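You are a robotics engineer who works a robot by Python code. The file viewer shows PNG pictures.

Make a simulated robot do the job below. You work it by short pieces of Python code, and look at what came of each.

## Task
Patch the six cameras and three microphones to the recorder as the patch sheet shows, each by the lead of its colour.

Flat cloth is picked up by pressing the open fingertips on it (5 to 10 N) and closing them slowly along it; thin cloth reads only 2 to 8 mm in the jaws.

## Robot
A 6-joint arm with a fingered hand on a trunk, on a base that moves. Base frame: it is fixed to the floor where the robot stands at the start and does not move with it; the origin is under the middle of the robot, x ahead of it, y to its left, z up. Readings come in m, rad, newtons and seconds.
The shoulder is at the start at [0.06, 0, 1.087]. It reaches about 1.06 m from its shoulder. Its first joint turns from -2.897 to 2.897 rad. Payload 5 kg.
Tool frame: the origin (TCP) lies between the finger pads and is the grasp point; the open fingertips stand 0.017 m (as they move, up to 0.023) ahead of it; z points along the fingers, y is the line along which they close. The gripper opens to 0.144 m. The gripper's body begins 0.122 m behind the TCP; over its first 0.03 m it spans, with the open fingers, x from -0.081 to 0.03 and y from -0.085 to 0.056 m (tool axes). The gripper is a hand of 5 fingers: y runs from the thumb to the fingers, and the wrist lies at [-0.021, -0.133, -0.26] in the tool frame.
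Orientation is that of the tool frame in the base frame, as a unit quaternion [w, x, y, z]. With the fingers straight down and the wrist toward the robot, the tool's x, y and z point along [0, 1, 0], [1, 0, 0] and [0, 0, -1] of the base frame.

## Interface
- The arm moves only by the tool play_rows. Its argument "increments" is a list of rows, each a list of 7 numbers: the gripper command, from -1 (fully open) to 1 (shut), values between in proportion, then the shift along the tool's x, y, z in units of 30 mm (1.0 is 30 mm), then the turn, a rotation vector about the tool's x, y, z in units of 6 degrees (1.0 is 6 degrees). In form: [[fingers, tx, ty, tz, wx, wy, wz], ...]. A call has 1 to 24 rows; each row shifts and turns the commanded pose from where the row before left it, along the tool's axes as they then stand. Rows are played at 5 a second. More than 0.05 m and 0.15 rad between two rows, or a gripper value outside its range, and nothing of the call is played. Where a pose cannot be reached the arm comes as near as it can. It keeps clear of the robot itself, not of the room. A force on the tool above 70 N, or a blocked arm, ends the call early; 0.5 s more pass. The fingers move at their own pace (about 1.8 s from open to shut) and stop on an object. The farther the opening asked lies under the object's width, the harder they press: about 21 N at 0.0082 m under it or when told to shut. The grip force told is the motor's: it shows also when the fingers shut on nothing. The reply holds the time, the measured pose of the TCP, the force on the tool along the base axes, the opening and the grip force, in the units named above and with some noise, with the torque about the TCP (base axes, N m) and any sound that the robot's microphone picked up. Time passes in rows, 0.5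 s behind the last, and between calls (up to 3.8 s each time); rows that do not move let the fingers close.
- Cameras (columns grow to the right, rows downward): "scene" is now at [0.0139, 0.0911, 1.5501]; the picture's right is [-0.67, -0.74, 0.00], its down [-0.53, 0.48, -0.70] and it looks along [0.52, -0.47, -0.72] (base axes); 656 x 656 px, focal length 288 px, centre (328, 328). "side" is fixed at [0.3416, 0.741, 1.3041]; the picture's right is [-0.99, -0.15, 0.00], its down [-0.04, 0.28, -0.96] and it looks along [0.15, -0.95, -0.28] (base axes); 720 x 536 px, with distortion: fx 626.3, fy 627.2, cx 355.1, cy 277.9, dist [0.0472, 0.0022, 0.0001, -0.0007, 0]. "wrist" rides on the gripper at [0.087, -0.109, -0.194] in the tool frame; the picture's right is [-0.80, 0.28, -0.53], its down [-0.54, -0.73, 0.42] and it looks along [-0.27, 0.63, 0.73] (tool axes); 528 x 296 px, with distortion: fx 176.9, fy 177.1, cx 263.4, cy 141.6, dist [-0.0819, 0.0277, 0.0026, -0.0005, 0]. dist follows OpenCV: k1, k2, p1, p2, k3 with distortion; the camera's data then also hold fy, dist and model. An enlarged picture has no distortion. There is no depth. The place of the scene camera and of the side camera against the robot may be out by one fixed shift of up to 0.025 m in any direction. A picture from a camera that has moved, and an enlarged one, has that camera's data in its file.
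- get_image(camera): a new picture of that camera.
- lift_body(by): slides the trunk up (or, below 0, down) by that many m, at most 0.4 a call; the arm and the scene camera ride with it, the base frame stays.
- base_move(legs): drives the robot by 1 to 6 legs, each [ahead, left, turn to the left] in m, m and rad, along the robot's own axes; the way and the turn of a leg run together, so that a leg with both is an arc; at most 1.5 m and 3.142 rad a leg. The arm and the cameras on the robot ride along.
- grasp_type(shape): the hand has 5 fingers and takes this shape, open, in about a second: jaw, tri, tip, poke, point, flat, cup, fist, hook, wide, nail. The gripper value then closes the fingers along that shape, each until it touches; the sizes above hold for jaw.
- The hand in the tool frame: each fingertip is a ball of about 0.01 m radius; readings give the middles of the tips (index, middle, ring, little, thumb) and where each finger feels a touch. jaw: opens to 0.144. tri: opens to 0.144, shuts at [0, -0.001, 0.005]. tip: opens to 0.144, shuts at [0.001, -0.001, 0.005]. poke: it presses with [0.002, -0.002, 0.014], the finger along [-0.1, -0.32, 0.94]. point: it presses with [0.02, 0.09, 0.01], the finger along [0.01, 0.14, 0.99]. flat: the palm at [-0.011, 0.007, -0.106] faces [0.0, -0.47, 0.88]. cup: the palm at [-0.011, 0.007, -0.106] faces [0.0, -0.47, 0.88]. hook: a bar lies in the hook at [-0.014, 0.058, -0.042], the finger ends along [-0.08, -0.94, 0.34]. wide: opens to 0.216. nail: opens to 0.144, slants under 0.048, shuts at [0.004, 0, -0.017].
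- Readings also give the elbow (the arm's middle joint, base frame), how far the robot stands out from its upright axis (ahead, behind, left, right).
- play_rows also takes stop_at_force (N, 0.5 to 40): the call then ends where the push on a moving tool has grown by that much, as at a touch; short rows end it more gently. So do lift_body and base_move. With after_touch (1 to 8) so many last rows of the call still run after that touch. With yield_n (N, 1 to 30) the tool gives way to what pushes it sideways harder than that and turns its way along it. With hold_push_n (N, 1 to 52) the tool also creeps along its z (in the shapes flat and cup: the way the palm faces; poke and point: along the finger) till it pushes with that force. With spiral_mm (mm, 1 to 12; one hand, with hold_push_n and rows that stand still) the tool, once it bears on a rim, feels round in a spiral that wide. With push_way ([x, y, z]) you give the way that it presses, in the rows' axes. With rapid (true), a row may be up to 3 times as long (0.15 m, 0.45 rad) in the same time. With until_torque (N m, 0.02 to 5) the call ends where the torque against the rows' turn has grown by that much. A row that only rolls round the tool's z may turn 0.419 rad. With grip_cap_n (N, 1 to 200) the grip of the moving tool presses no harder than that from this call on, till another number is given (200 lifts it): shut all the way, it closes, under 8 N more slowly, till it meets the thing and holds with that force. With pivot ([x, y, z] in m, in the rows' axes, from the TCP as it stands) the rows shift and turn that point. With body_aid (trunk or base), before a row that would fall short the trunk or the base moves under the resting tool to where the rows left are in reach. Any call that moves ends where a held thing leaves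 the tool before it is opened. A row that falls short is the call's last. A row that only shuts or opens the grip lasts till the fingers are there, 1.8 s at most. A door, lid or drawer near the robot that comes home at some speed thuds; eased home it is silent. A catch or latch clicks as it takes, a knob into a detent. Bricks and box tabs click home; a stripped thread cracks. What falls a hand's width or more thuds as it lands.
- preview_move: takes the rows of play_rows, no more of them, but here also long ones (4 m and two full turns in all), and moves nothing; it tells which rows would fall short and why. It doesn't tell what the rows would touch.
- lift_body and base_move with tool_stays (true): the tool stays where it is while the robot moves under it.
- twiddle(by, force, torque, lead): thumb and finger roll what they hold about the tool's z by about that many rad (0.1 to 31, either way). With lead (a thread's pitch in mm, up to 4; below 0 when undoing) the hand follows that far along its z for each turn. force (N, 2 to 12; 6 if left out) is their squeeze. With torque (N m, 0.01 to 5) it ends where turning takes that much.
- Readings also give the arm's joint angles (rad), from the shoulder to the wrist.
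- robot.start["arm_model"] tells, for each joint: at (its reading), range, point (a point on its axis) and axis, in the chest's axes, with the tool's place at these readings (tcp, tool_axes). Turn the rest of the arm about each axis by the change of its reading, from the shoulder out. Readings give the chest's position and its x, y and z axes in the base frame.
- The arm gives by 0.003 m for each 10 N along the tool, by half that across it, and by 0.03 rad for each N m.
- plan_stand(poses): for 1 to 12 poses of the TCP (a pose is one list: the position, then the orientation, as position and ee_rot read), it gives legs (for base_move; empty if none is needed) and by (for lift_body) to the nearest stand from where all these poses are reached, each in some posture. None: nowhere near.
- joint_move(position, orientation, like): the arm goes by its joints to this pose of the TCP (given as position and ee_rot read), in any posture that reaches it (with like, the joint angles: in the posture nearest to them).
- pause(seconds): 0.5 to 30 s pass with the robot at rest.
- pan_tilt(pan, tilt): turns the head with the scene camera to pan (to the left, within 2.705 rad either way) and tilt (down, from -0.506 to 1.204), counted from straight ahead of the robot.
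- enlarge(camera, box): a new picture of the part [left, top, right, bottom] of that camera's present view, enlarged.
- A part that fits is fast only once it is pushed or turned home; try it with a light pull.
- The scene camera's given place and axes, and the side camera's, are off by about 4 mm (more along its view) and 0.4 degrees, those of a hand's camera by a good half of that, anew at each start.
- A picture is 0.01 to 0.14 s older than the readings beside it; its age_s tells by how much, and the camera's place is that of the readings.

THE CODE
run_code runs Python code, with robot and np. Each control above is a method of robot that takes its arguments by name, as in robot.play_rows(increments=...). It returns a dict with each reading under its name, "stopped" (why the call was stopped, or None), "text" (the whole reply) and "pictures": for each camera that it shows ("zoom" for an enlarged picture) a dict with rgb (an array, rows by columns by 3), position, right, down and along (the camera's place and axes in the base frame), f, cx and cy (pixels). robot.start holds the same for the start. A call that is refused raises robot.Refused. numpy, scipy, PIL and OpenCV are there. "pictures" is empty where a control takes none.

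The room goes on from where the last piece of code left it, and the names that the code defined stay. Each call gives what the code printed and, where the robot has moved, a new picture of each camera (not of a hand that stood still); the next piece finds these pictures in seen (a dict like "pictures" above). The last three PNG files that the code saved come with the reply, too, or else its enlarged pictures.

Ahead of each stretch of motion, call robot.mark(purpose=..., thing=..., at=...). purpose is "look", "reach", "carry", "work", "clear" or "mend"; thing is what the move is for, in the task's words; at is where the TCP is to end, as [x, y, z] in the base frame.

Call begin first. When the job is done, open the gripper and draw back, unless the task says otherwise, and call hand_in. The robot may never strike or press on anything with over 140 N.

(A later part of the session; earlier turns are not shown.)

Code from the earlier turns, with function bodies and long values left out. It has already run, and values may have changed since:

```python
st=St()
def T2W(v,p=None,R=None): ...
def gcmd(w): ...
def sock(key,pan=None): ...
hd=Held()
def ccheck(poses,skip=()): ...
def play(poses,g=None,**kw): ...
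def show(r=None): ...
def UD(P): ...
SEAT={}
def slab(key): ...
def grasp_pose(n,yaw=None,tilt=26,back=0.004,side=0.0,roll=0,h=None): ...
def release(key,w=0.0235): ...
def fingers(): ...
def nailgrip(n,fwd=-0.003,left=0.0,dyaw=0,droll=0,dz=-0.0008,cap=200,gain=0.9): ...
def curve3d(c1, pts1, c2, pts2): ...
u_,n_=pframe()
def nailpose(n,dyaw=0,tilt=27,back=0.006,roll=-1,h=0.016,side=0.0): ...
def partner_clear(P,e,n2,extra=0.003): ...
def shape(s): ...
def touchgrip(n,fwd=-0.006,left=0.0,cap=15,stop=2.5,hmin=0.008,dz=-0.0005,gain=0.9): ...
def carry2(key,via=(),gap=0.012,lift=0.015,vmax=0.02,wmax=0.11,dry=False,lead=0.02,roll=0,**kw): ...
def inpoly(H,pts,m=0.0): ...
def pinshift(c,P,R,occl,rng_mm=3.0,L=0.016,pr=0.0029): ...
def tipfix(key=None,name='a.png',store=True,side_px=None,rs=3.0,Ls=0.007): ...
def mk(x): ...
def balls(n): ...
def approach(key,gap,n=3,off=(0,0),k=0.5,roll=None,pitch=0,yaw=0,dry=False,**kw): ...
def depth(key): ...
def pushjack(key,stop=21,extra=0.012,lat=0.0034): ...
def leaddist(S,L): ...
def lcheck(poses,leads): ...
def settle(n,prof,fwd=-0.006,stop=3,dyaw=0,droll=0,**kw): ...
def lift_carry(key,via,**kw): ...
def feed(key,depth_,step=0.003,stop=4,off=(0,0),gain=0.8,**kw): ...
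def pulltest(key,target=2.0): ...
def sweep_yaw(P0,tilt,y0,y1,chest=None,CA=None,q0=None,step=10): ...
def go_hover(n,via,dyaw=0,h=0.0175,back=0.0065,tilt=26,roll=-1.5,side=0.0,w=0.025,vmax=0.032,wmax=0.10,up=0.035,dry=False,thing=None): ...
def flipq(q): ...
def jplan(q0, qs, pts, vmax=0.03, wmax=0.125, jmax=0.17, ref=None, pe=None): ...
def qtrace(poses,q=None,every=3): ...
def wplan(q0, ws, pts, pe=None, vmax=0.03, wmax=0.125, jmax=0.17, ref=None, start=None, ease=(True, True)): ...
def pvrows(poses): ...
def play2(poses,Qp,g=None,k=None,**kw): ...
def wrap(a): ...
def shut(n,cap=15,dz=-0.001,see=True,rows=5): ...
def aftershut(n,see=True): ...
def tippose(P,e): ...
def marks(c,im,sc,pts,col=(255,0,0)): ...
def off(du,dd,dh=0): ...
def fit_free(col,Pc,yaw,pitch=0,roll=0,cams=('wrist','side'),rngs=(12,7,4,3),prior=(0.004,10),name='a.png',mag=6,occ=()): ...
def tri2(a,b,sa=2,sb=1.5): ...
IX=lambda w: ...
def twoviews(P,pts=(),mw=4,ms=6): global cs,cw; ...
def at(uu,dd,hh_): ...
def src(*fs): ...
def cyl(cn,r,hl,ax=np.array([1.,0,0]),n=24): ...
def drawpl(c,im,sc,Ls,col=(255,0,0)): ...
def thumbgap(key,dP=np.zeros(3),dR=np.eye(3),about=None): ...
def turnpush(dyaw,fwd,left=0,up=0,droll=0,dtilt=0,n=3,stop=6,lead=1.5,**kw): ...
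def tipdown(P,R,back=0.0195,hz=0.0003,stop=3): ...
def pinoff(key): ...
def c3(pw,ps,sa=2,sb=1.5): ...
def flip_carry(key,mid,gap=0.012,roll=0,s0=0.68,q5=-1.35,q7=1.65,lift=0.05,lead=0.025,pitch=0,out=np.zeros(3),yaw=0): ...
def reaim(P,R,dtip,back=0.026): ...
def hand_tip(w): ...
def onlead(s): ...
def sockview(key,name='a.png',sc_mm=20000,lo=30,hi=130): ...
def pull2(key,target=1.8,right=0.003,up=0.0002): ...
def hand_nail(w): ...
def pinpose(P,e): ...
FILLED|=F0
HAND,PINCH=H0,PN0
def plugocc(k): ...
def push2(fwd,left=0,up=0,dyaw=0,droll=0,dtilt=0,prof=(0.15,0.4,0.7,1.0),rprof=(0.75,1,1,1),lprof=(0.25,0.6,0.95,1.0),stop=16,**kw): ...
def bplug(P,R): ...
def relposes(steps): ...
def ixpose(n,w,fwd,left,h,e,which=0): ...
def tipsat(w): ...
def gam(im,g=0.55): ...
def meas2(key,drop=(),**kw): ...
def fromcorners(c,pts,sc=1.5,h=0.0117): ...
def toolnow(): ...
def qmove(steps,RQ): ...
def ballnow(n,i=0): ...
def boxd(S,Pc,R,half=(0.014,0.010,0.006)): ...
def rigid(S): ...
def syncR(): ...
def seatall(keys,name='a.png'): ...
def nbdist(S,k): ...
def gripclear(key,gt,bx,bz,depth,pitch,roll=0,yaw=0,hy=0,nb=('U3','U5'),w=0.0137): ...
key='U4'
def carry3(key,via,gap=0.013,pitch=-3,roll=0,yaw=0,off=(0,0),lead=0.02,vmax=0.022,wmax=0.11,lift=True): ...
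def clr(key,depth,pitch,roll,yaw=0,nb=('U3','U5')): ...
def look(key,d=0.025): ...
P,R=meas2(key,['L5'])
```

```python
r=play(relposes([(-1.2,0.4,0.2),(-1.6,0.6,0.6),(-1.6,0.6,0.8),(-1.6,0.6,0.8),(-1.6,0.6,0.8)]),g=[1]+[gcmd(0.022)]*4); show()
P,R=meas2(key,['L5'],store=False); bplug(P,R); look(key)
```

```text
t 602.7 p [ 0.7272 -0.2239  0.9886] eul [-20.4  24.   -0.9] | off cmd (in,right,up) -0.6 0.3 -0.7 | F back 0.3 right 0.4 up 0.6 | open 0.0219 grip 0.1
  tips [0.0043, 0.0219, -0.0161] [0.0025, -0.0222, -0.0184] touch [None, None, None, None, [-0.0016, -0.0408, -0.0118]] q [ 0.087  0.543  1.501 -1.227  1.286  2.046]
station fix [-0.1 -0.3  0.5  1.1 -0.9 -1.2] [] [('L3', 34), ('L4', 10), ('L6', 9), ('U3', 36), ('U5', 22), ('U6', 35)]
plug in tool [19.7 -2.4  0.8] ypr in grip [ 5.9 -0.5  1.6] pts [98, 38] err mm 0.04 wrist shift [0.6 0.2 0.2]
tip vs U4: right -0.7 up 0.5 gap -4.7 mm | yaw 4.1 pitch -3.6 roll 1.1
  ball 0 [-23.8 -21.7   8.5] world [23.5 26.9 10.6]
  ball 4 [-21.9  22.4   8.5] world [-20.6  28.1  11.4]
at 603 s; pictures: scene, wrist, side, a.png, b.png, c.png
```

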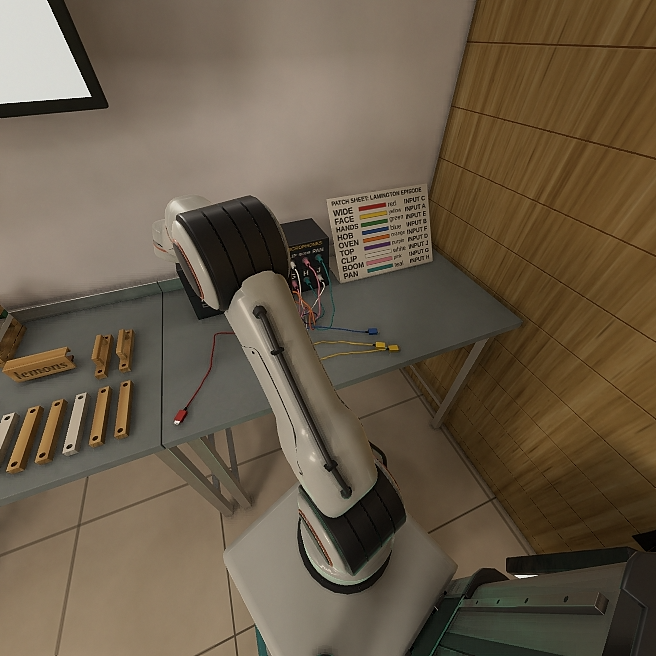

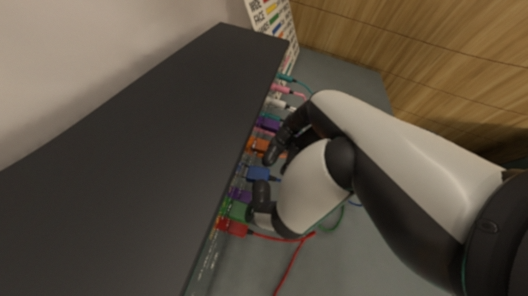

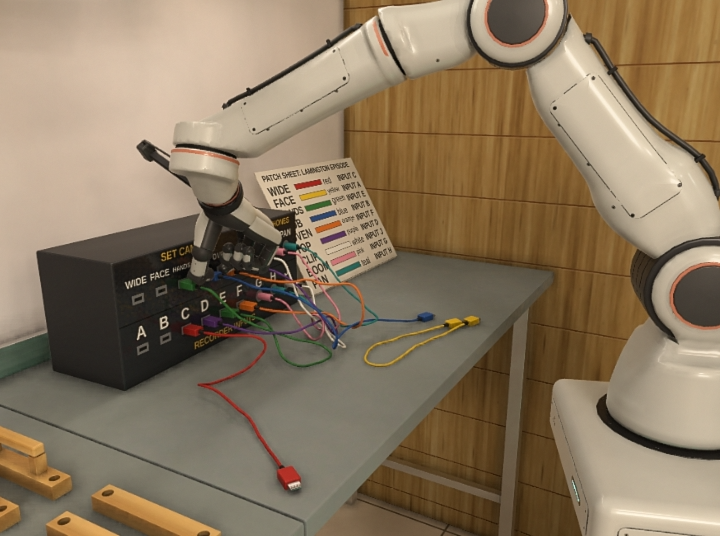

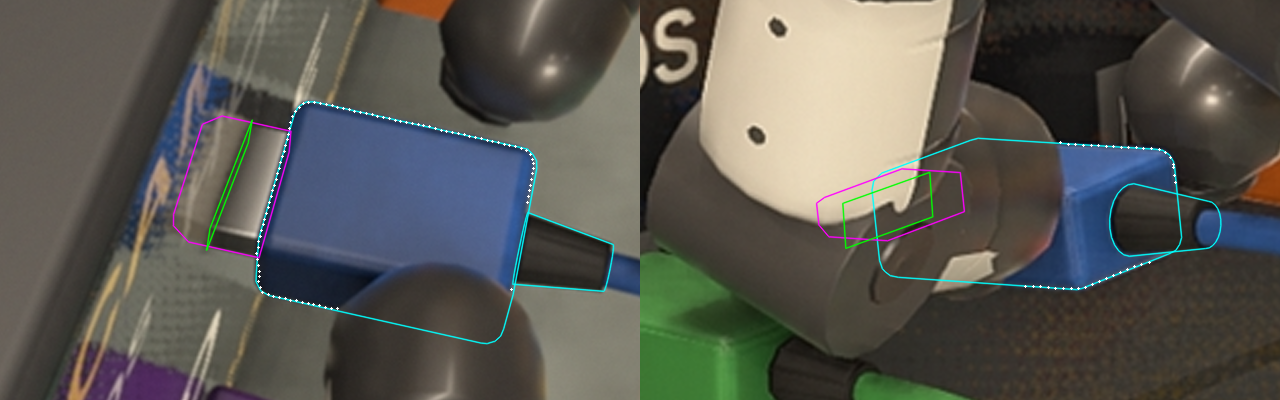

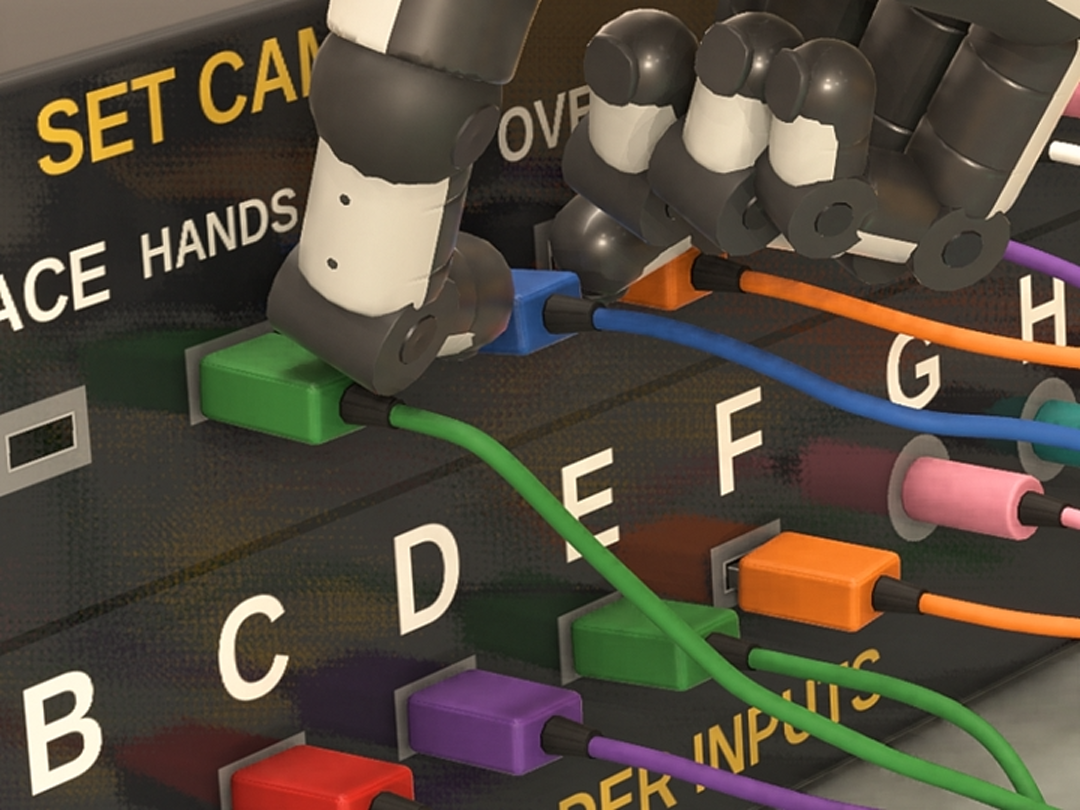

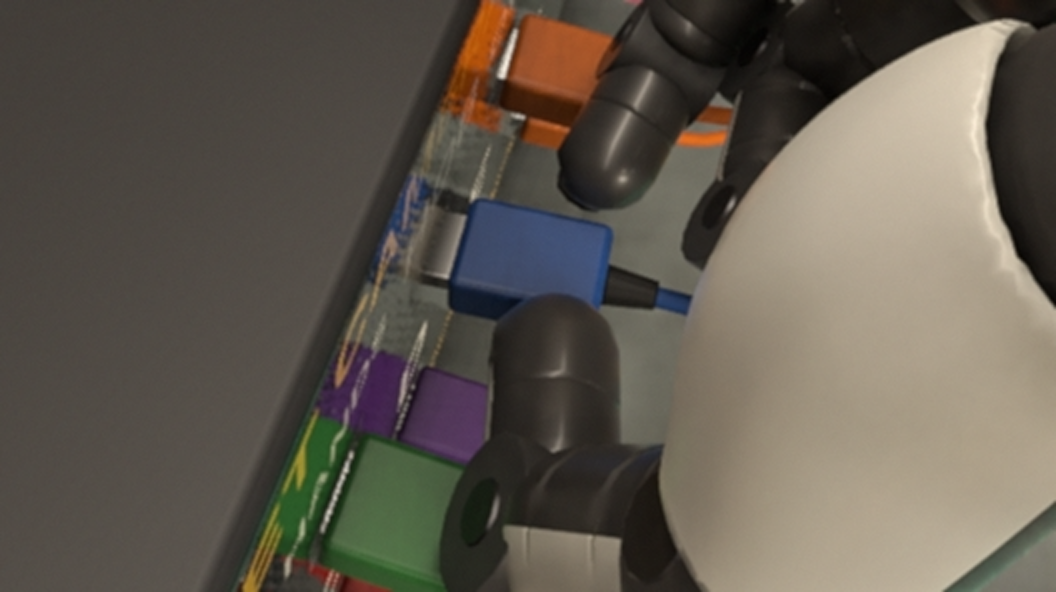

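```python
def ballw(key): 
    return np.array([(UD(T2W(st.r['fingertips'][i]))-UD(sock(key)))*1000 for i in (0,4)])
b=ballw(key).mean(0); print(b)
dI=-(47.5-b[1]); dR=2.2-b[0]+0.8; dU=7.8-b[2]
steps=[(-3,0,0.6),(-9,0.3*dR,0.3),(-15,0.7*dR,0.4*dU),(dI+1,dR,0.85*dU),(dI,dR,dU),(dI,dR,dU),(dI,dR,dU),(dI,dR,dU)]
Qp_,Qr_=P.copy(),R.copy()
r=play(relposes(steps),g=[gcmd(0.022)]*4+[gcmd(0.014),gcmd(0.0065),gcmd(0.0065),gcmd(0.0065)],stop_at_force=4); show()
P,R=meas2(key,['L5'],store=False,init=(Qp_,Qr_)); bplug(P,R); look(key)
```

```text
[ 1.4527 27.5173 11.0234]
t 605.2 p [ 0.7079 -0.2193  0.9854] eul [-20.4  24.   -0.9] | off cmd (in,right,up) -0.4 0.6 -0.7 | F back -0.2 right -0.0 up 0.2 | open 0.006 grip 0.0
  tips [0.0048, 0.0142, -0.0154] [0.003, -0.0142, -0.0173] touch None q [ 0.082  0.494  1.587 -1.232  1.264  2.087]
station fix [-0.1  1.   1.7  3.5  0.3 -1.6] ['U2'] [('L3', 44), ('L4', 42), ('L6', 29), ('U3', 85), ('U5', 38), ('U6', 30)]
plug in tool [38.4 -3.5  7.4] ypr in grip [8.  1.1 0.7] pts [131, 0] err mm 0.05 wrist shift [0. 0. 0.]
tip vs U4: right 0.4 up -0.9 gap -4.7 mm | yaw 6.2 pitch -2.0 roll 0.4
  ball 0 [-42.2 -11.8   6. ] world [17.8 45.7  6.9]
  ball 4 [-40.7  16.6   6.5] world [-10.7  47.2   7.5]
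at 605 s; pictures: scene, wrist, side, a.png, b.png, c.png
```

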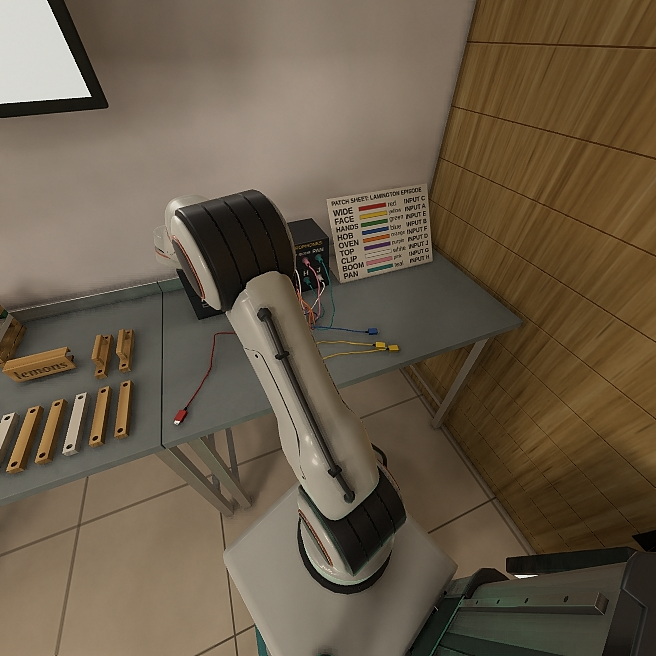

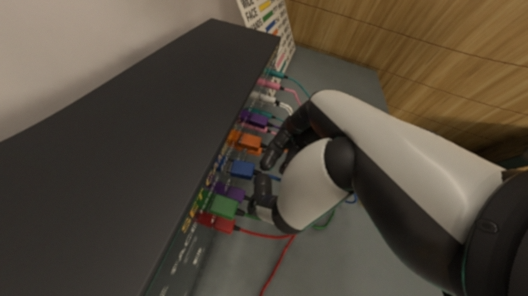

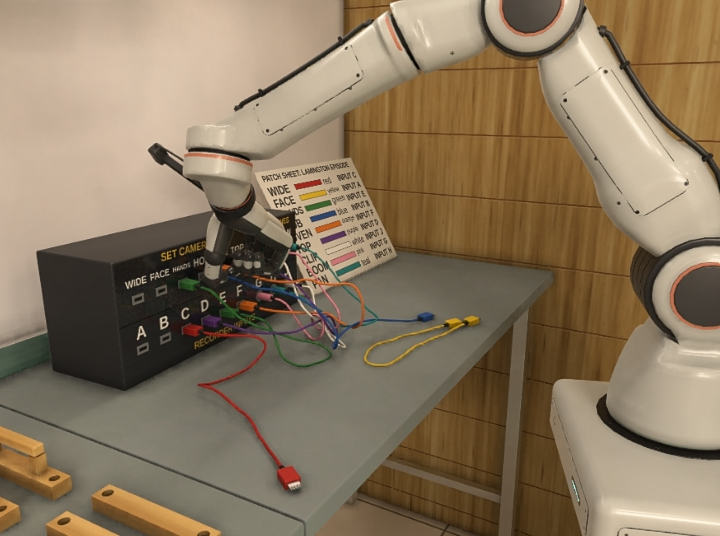

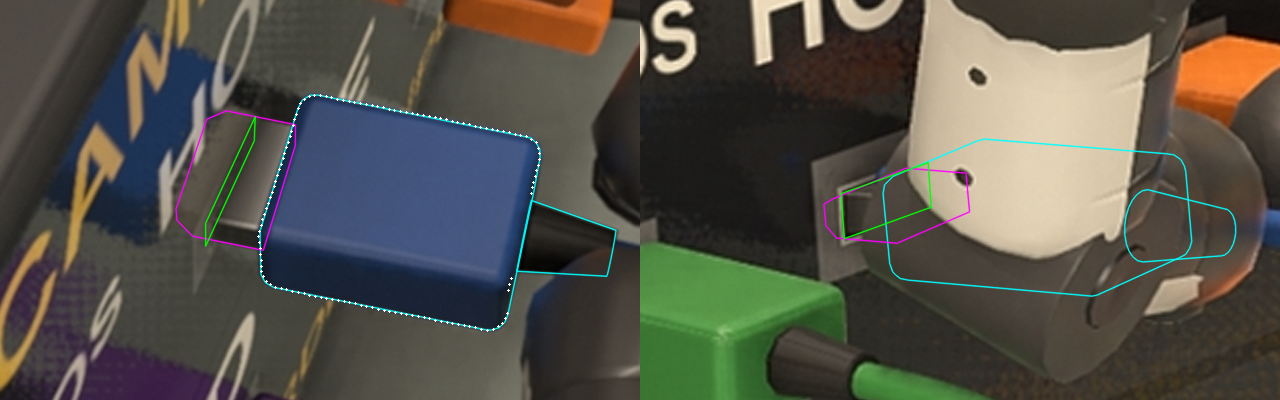

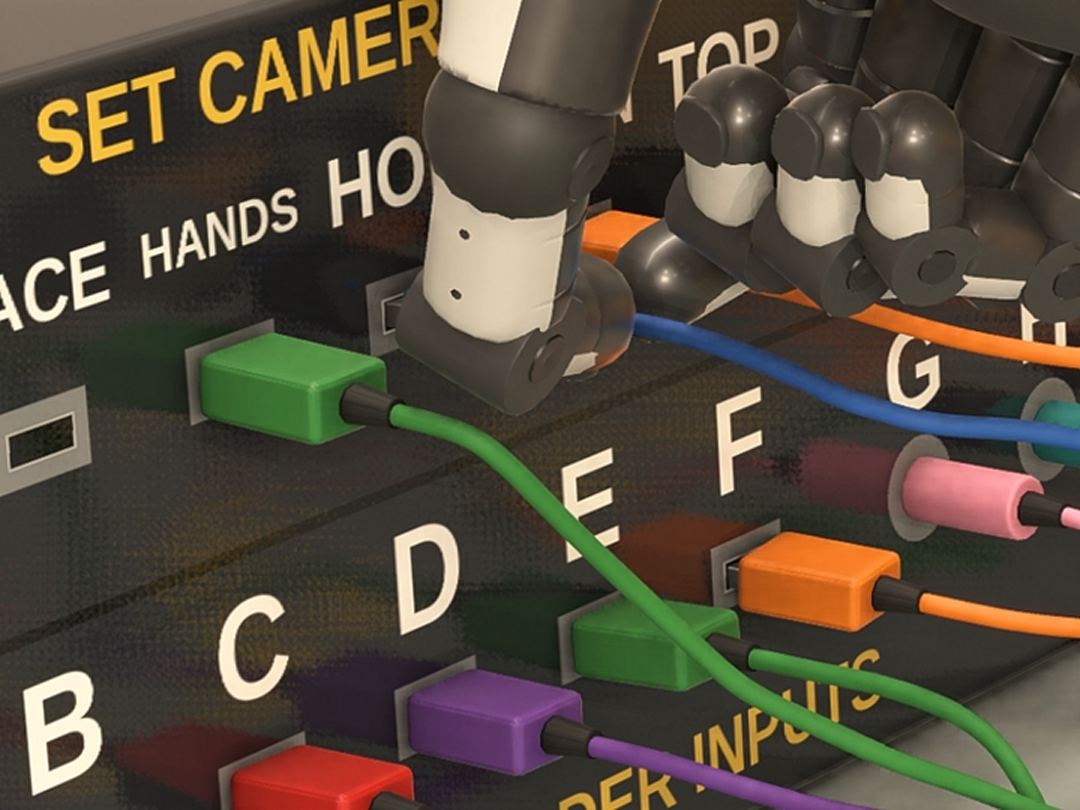

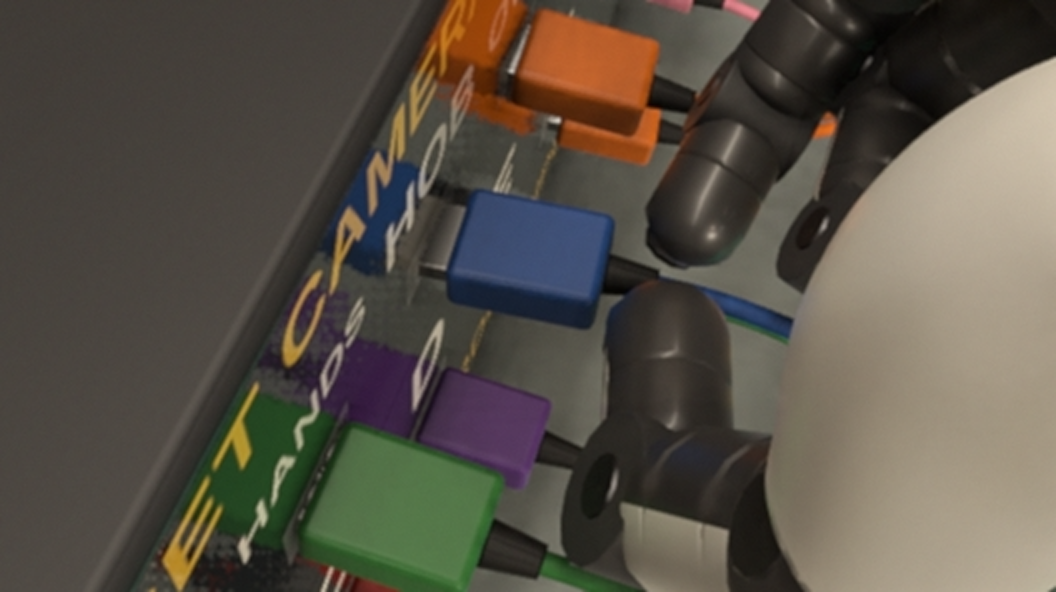

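```python
robot.mark(purpose='work',thing='blue plug pressed home in HOB',at=list(st.cp+n_*0.012))
r=play(relposes([(2,-0.8,0,-0.8),(4.5,-1.2,0,-1.5),(7,-1.5,-0.2,-1.5),(9,-2.2,-0.5,-1.5),(11,-2.9,-0.7,-1.5),(12.5,-3.2,-0.8,-1.5)]),stop_at_force=15); show()
P,R=meas2(key,['L5'],store=False,init=(P,R)); bplug(P,R); look(key)
```

```text
HEARD snap
t 607.0 p [ 0.7186 -0.2195  0.984 ] eul [-22.6  24.   -0.4] | off cmd (in,right,up) -2.7 0.4 -1.3 | F back 11.6 right -0.5 up 0.5 | open 0.0075 grip 0.1
  tips [0.0042, 0.0139, -0.0165] [0.0015, -0.0138, -0.0184] touch [[0.0099, 0.0076, -0.0061], None, None, None, [0.0088, -0.0079, -0.0065]] q [ 0.077  0.539  1.518 -1.227  1.311  2.077]
station fix [-0.1  0.4  0.2  1.7 -0.2  1.1] [] [('L3', 66), ('L4', 21), ('L6', 23), ('U3', 68), ('U5', 38), ('U6', 35)]
plug in tool [33.5 -1.7  4.7] ypr in grip [4.1 6.3 1.7] pts [112, 0] err mm 0.04 wrist shift [-0. -0.  0.]
tip vs U4: right 0.9 up -0.8 gap -9.3 mm | yaw 0.4 pitch 3.3 roll 1.5
  ball 0 [-35.9 -12.7  10. ] world [14.2 36.9  6.2]
  ball 4 [-37.1  15.1   9.8] world [-13.7  38.4   6.6]
at 607 s; pictures: scene, wrist, side, a.png, b.png, c.png
```

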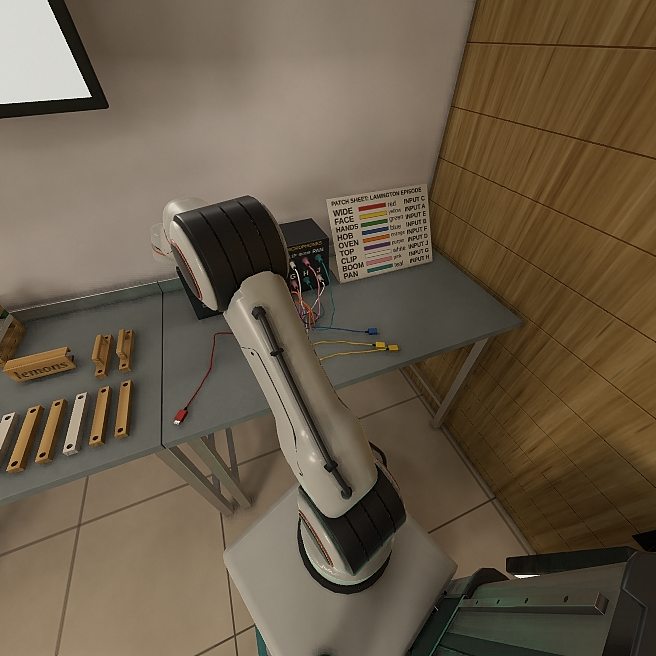

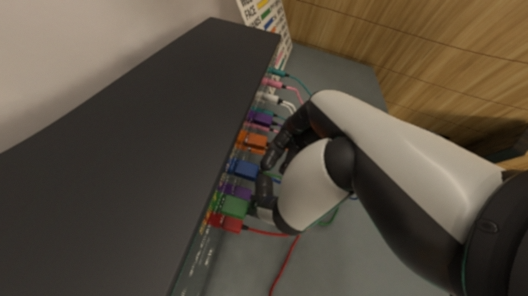

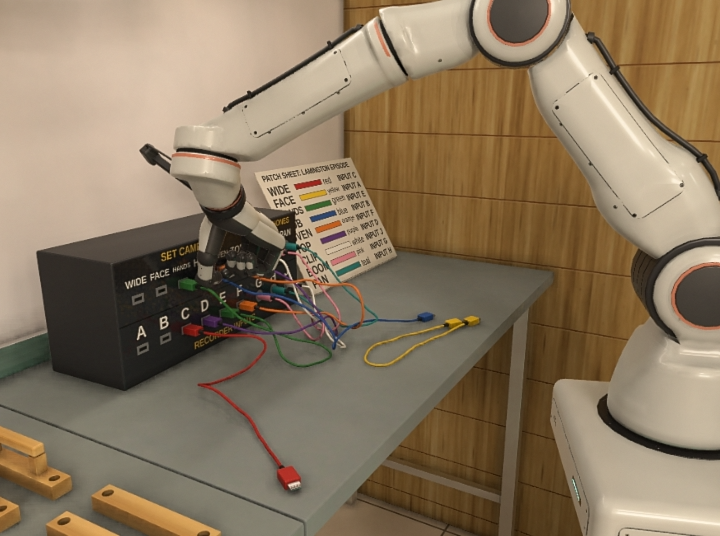

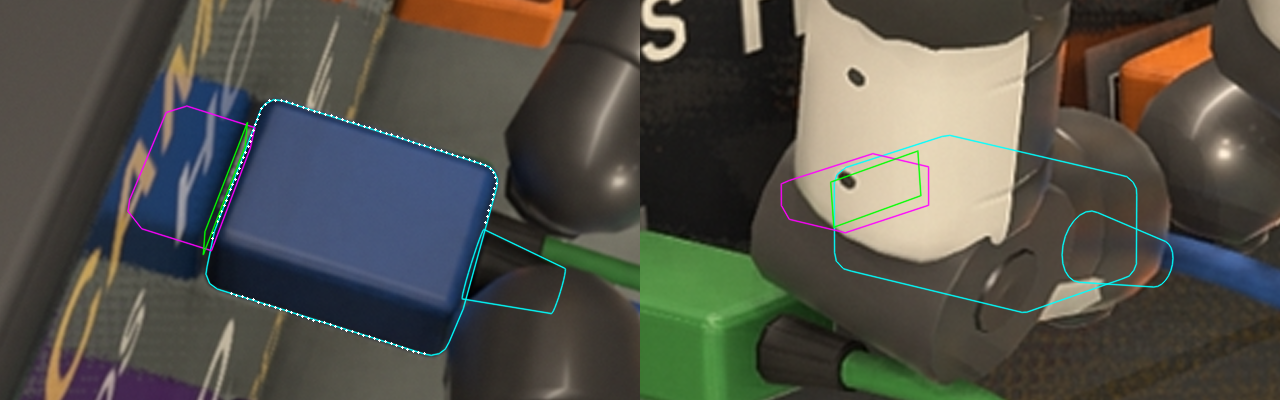

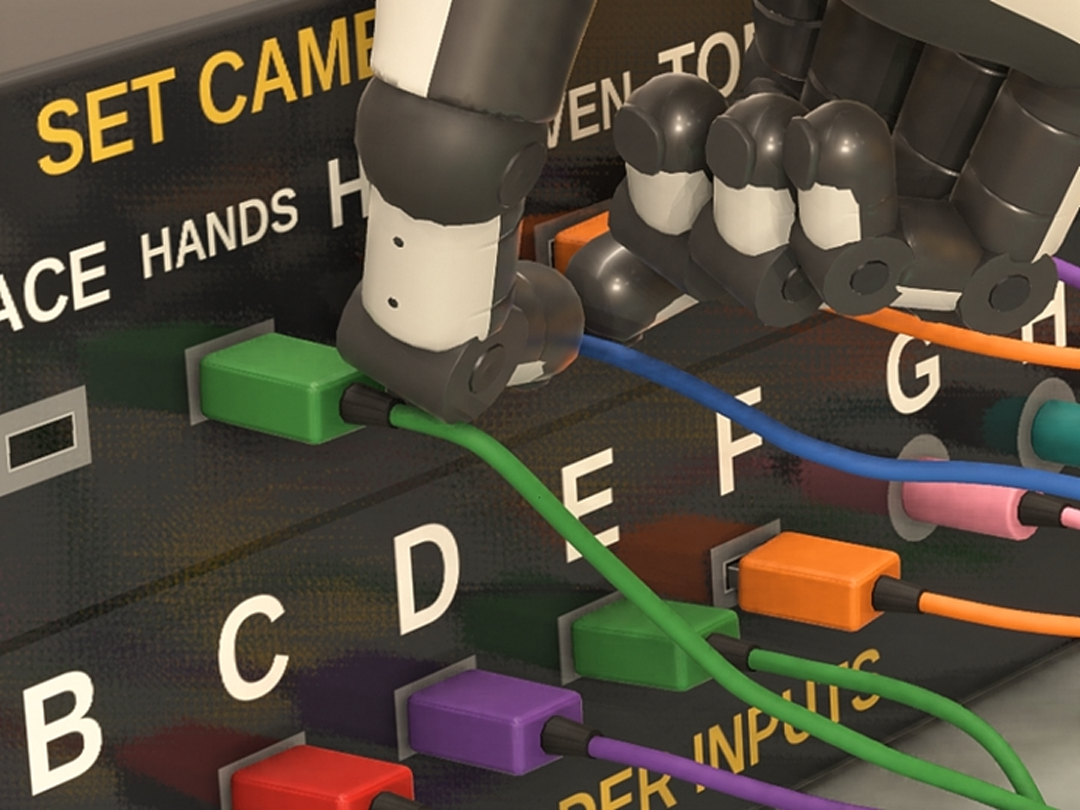

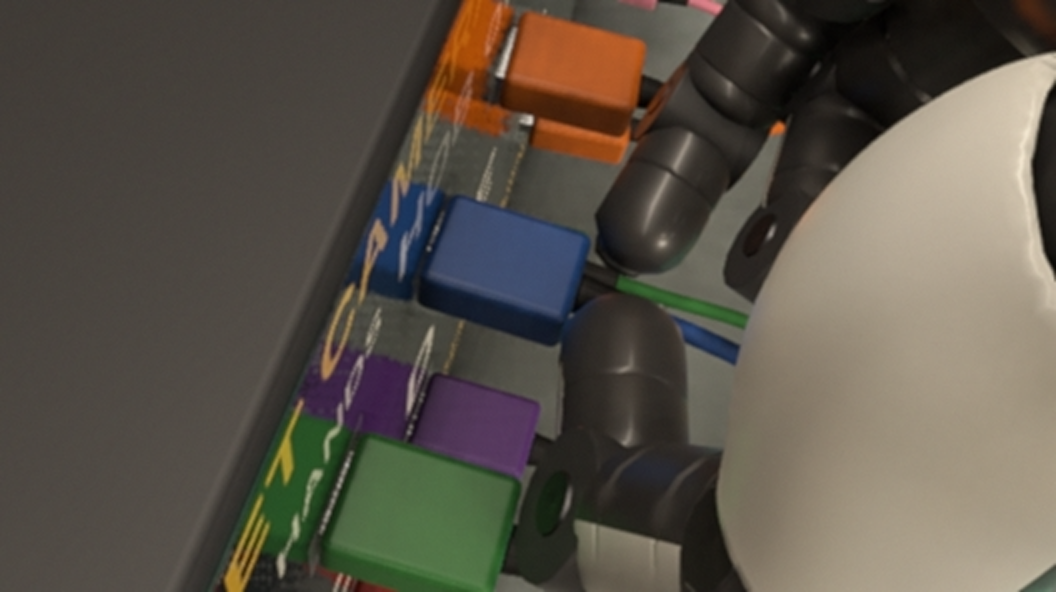

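```python
FILLED.add('U4'); SEAT['U4']=('blue',P.copy(),R.copy())
b=ballw('U5').mean(0); print(b)
dR=3.2-b[0]; dI=-(46.5-b[1])-2.7; dU=6.6-b[2]-0.7
steps=[(-4,0,0.3),(-9,0,3),(-12,2,9),(-13,11,13,0.3),(-13,24,14,0.6),(-13,38,13.5,0.8),(dI,dR-3,10.5,0.8),(dI,dR-0.3,5,0.8),(dI,dR,dU+1,0.8),(dI,dR,dU,0.8)]
poses=relposes(steps); HN=HAND; HAND=hand_nail(0.0065); ccheck(poses[2:]); HAND=HN
robot.mark(purpose='mend',thing='skewed orange plug in OVEN',at=list(poses[-1][0]))
r=play(poses); show(); key='U5'; print(ballw(key)); hd.col='orange'
P,R=meas2(key,['L5','U5'],store=False,init=SEAT['U5'][1:],occl=[plugocc('L6')],useside=False); bplug(P,R); look(key)
```

```text
[-47.7683  37.6666   6.386 ]
rows 8, box 36 mm (row 6, ball 0), plugs 2 mm (row 7, ball 0), table 132, joint step 0.04, ik err 0.0001, q [ 0.16  0.48  0.    1.61 -1.23  1.2   2.08]
t 609.4 p [ 0.6931 -0.2651  0.9835] eul [-21.8  24.1  -0.7] | off cmd (in,right,up) -0.4 0.9 -1.3 | F back -0.3 right 0.1 up -0.4 | open 0.0068 grip 0.0
  tips [0.005, 0.0147, -0.0158] [0.0035, -0.0144, -0.0182] touch None q [ 0.162  0.48   1.613 -1.223  1.203  2.082]
[[ 18.405   45.1216   5.4014]
 [-10.7939  45.9136   6.6733]]
station fix [-1.   0.1  0.7  6.8 -1.9 -0.2] [] [('L3', 20), ('L4', 43), ('L6', 32), ('L7', 10), ('U3', 92), ('U4', 72), ('U6', 65), ('U7', 19)]
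plug in tool [42.  -5.5  6.3] ypr in grip [7.3 5.4 0.8] pts [61] err mm 0.01 wrist shift [0. 0. 0.]
tip vs U5: right -0.2 up 0.5 gap -8.7 mm | yaw 4.2 pitch 2.4 roll 0.5
  ball 0 [-44.8 -14.5   7.3] world [18.4 45.1  5.4]
  ball 4 [-43.3  14.7   8.3] world [-10.8  45.9   6.7]
at 609 s; pictures: scene, wrist, side, a.png, b.png, c.png
```

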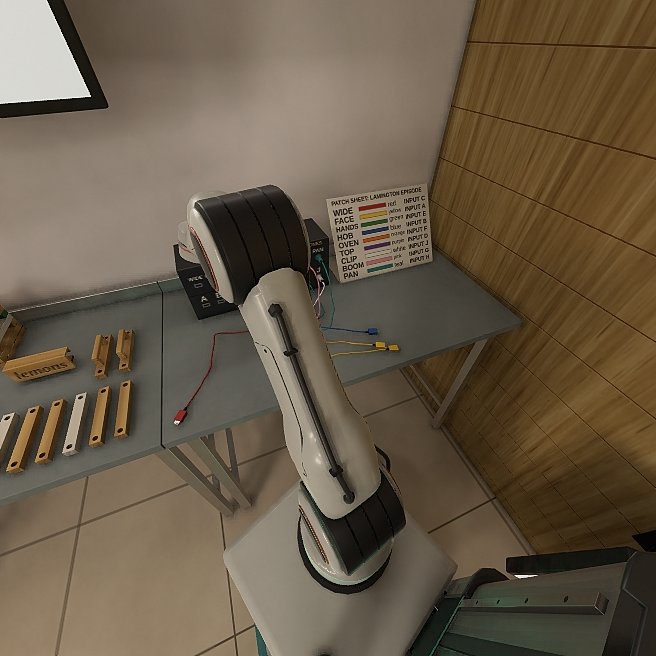

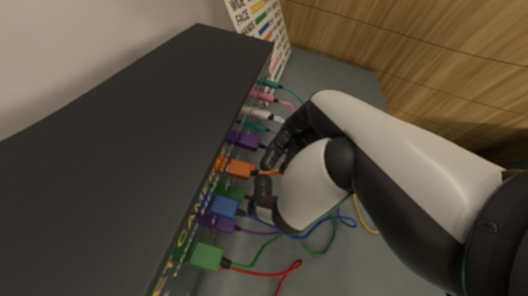

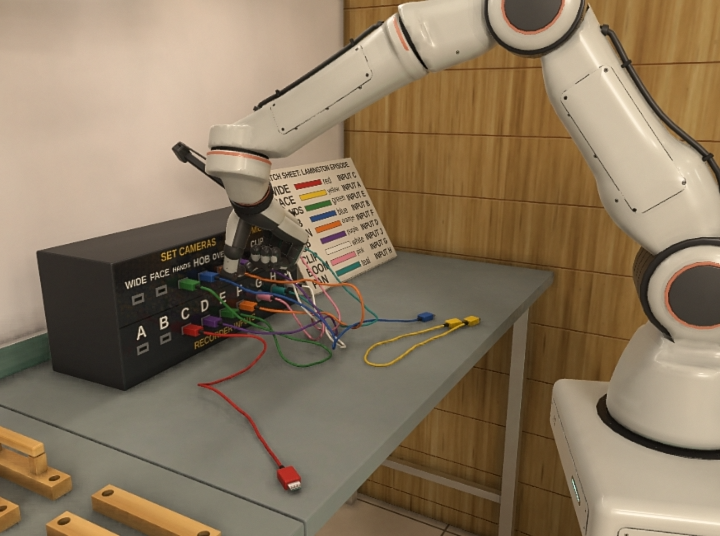

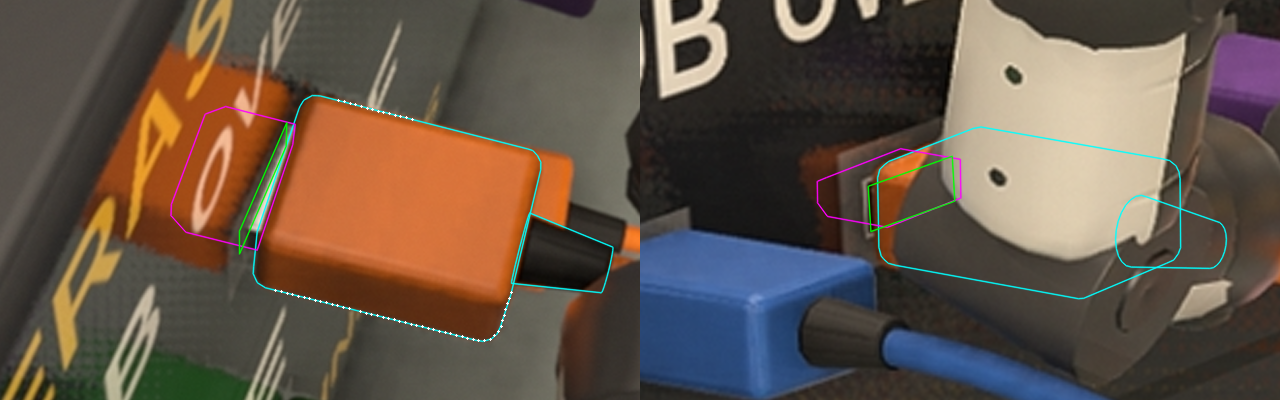

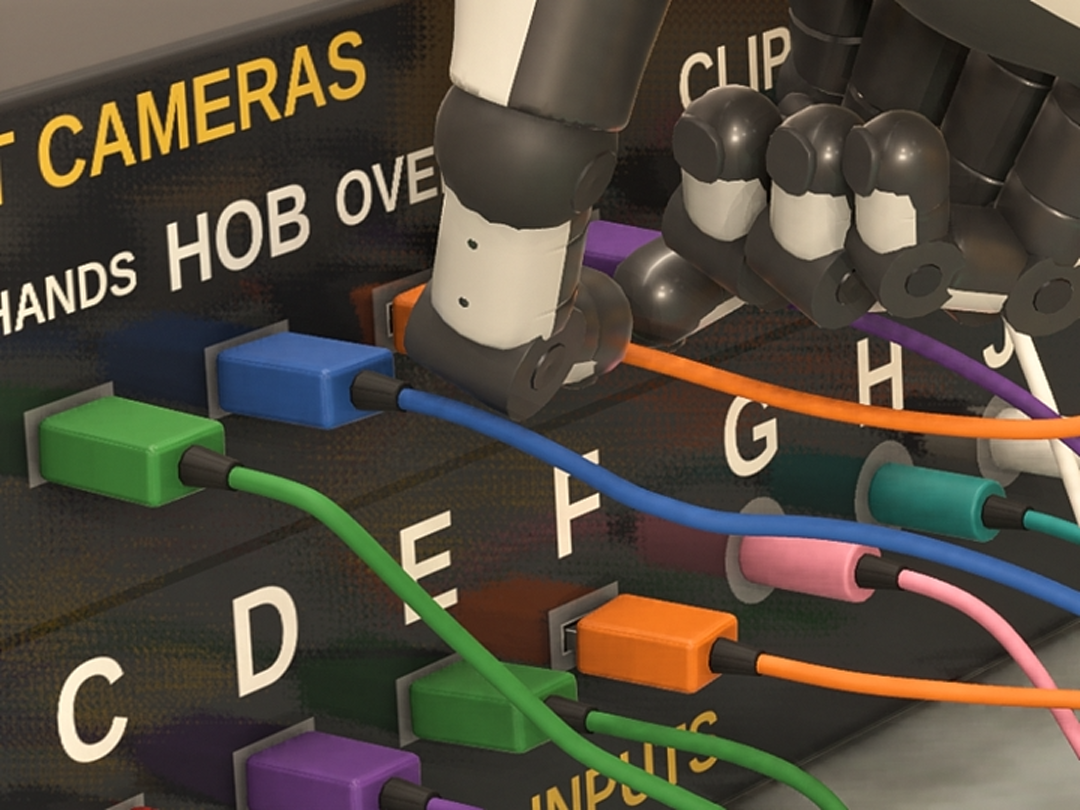

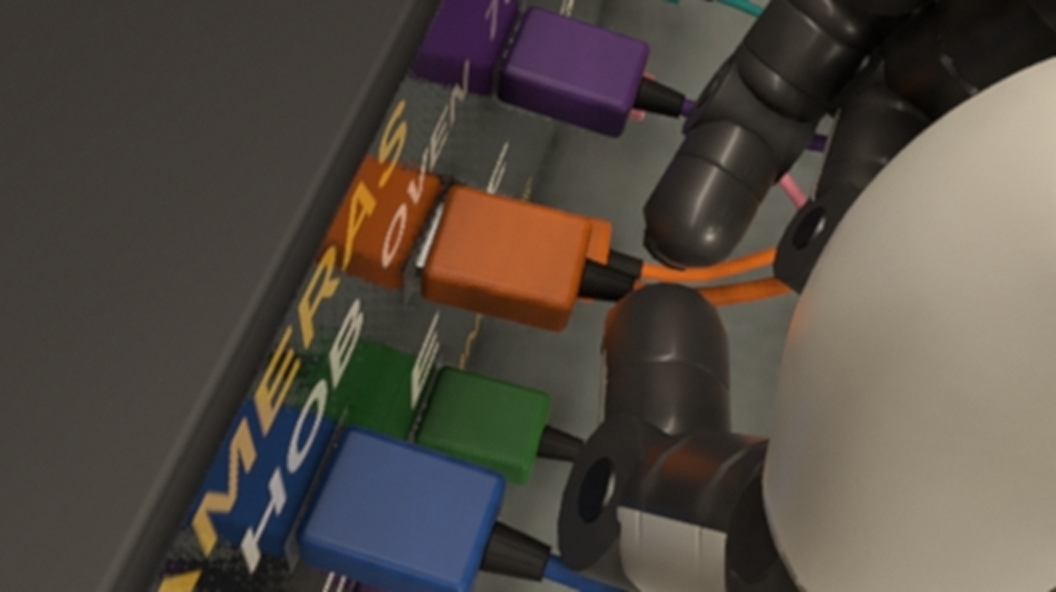

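```python
robot.mark(purpose='mend',thing='orange plug pressed home in OVEN',at=list(st.cp+n_*0.010))
r=play(relposes([(2.5,-1.0,0,-0.4),(5.5,-1.7,0,-0.6),(7.8,-2.2,0,-0.6),(9.6,-3.0,0,-0.6),(11,-3.6,0,-0.6),(11.8,-3.8,0,-0.6)]),stop_at_force=15); show()
P,R=meas2(key,['L5','U5'],store=False,init=(P,R),occl=[plugocc('L6')],useside=False); bplug(P,R); look(key)
```

```text
t 611.0 p [ 0.7014 -0.2635  0.984 ] eul [-21.8  24.   -0.4] | off cmd (in,right,up) -4.9 0.5 -0.8 | F back 11.9 right 2.1 up 1.3 | open 0.0068 grip 0.1
  tips [0.0043, 0.0146, -0.0163] [0.0012, -0.0145, -0.0171] touch [[0.0104, 0.0079, -0.0058], None, None, None, [0.0088, -0.0061, -0.0071]] q [ 0.159  0.506  1.571 -1.218  1.216  2.065]
station fix [-1.5 -0.6  0.4  9.1  0.2 -0.8] [] [('L3', 34), ('L4', 41), ('L6', 32), ('L7', 5), ('U3', 95), ('U4', 49), ('U6', 67), ('U7', 24)]
plug in tool [35.1 -0.8  4.7] ypr in grip [4.1 4.2 0.9] pts [48] err mm 0.01 wrist shift [-0. -0.  0.]
tip vs U5: right 0.5 up -0.6 gap -8.9 mm | yaw 1.1 pitch 1.2 roll 0.7
  ball 0 [-37.6 -12.6   7.7] world [14.1 38.6  6. ]
  ball 4 [-38.6  16.6   6.6] world [-15.1  40.2   5.3]
at 611 s; pictures: scene, wrist, side, a.png, b.png, c.png
```

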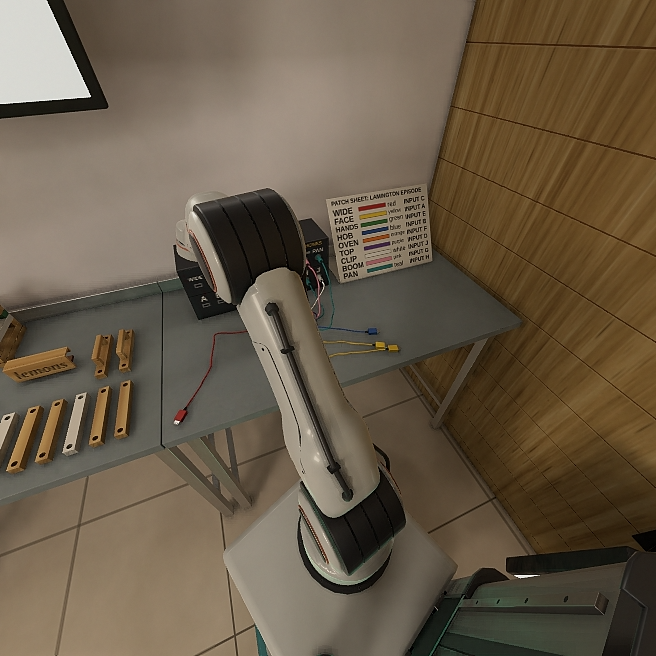

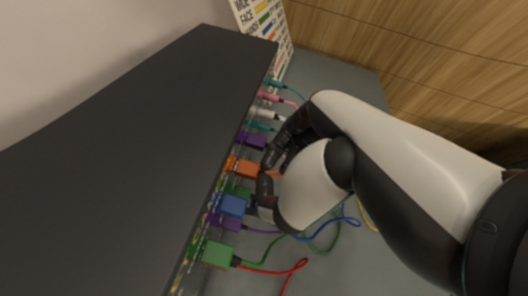

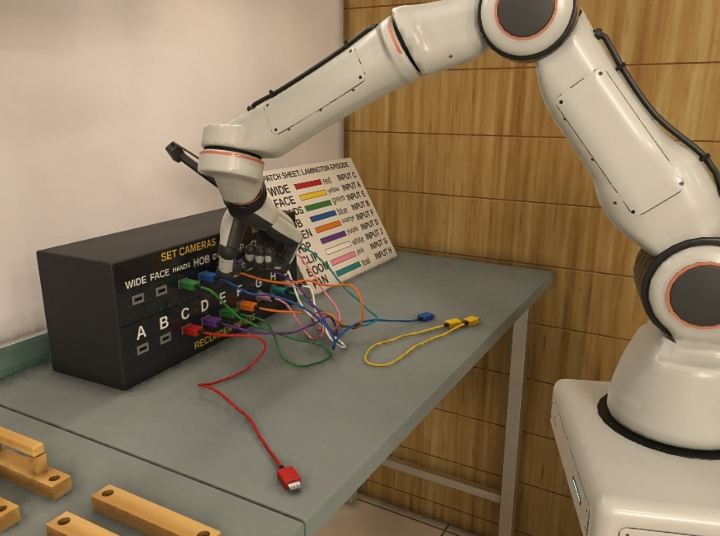

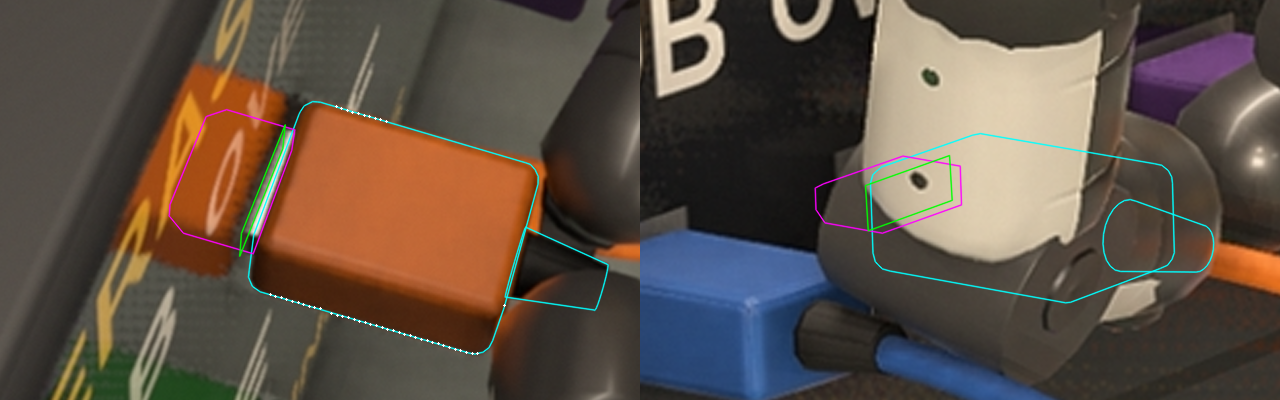

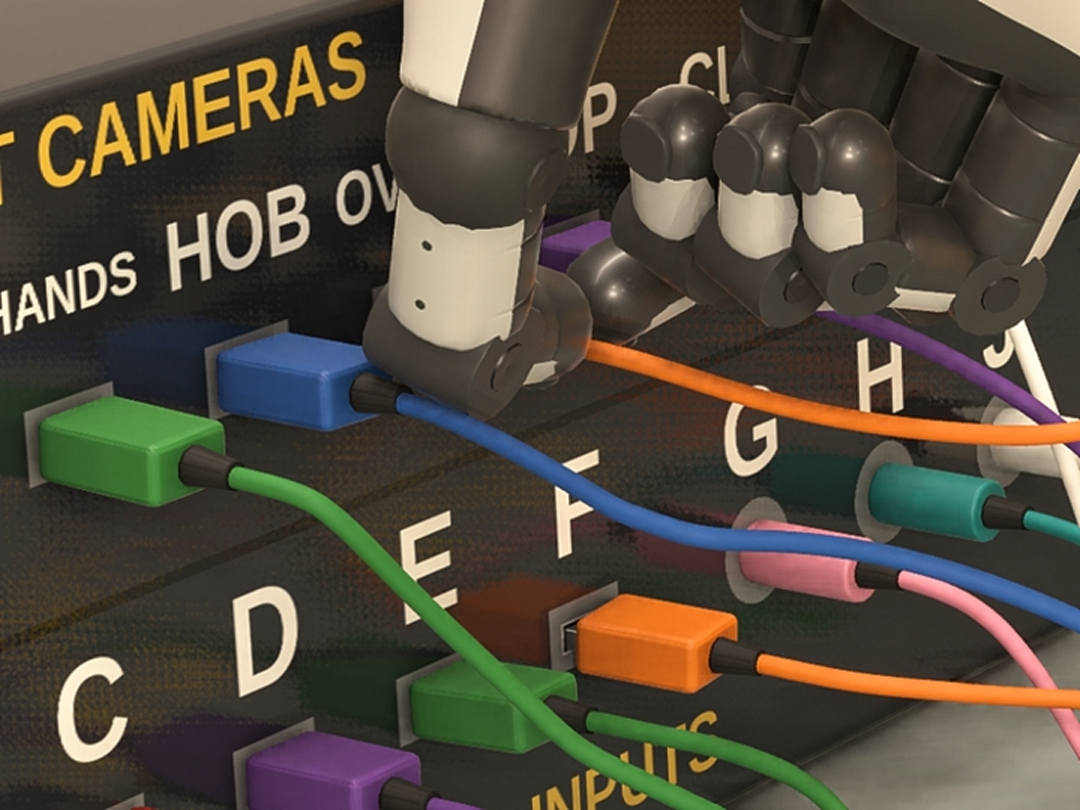

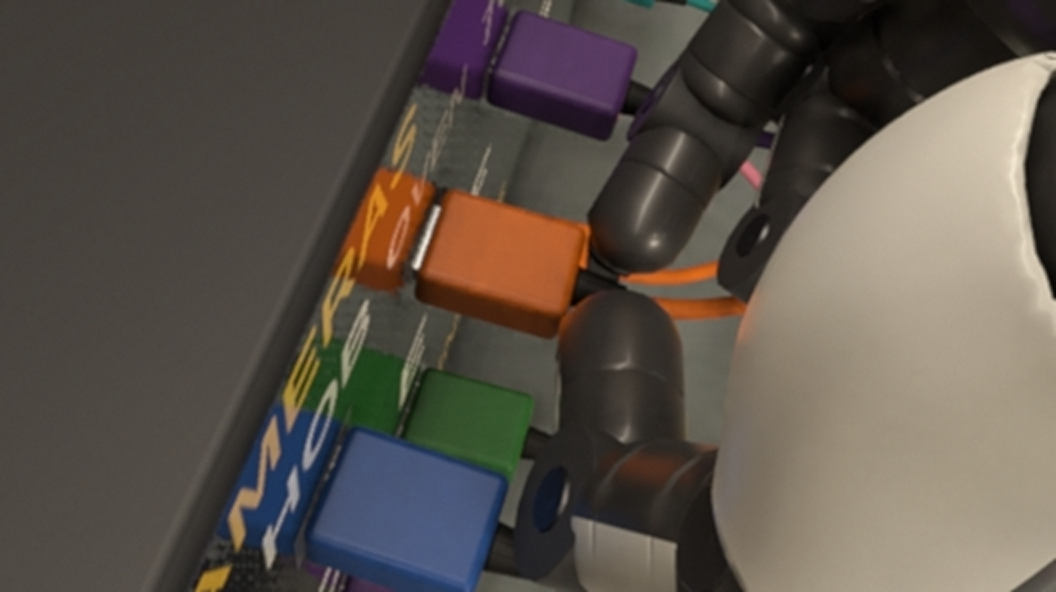

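```python
r=play(relposes([(1.0,0.6,0.5),(2.2,0.8,0.7),(3.4,0.8,0.7),(4.2,0.8,0.7)]),stop_at_force=11); show()
P,R=meas2(key,['L5','U5'],store=False,init=(P,R),occl=[plugocc('L6')],useside=False); bplug(P,R); look(key)
```

```text
t 612.1 p [ 0.7028 -0.2641  0.9859] eul [-21.8  24.1  -0.7] | off cmd (in,right,up) -7.6 -0.2 0.4 | F back 19.2 right -1.2 up 2.0 | open 0.0076 grip 0.1
  tips [0.0051, 0.0132, -0.0158] [0.0015, -0.0147, -0.018] touch [[0.0104, 0.0078, -0.0058], None, None, None, [0.0086, -0.0082, -0.007]] q [ 0.159  0.511  1.564 -1.218  1.22   2.061]
station fix [-0.4 -1.9  0.2  8.  -1.3  0.1] [] [('L3', 33), ('L4', 41), ('L6', 18), ('L7', 0), ('U3', 95), ('U4', 44), ('U6', 60), ('U7', 29)]
plug in tool [33.1 -1.1  5.6] ypr in grip [3.5 3.5 1.1] pts [43] err mm 0.01 wrist shift [-0. -0. -0.]
tip vs U5: right 0.4 up -0.3 gap -8.9 mm | yaw 0.4 pitch 0.6 roll 0.6
  ball 0 [-35.  -12.    8.7] world [12.8 36.1  7.8]
  ball 4 [-37.4  16.1   8.7] world [-15.3  38.8   8.1]
at 612 s; pictures: scene, wrist, side, a.png, b.png, c.png
```

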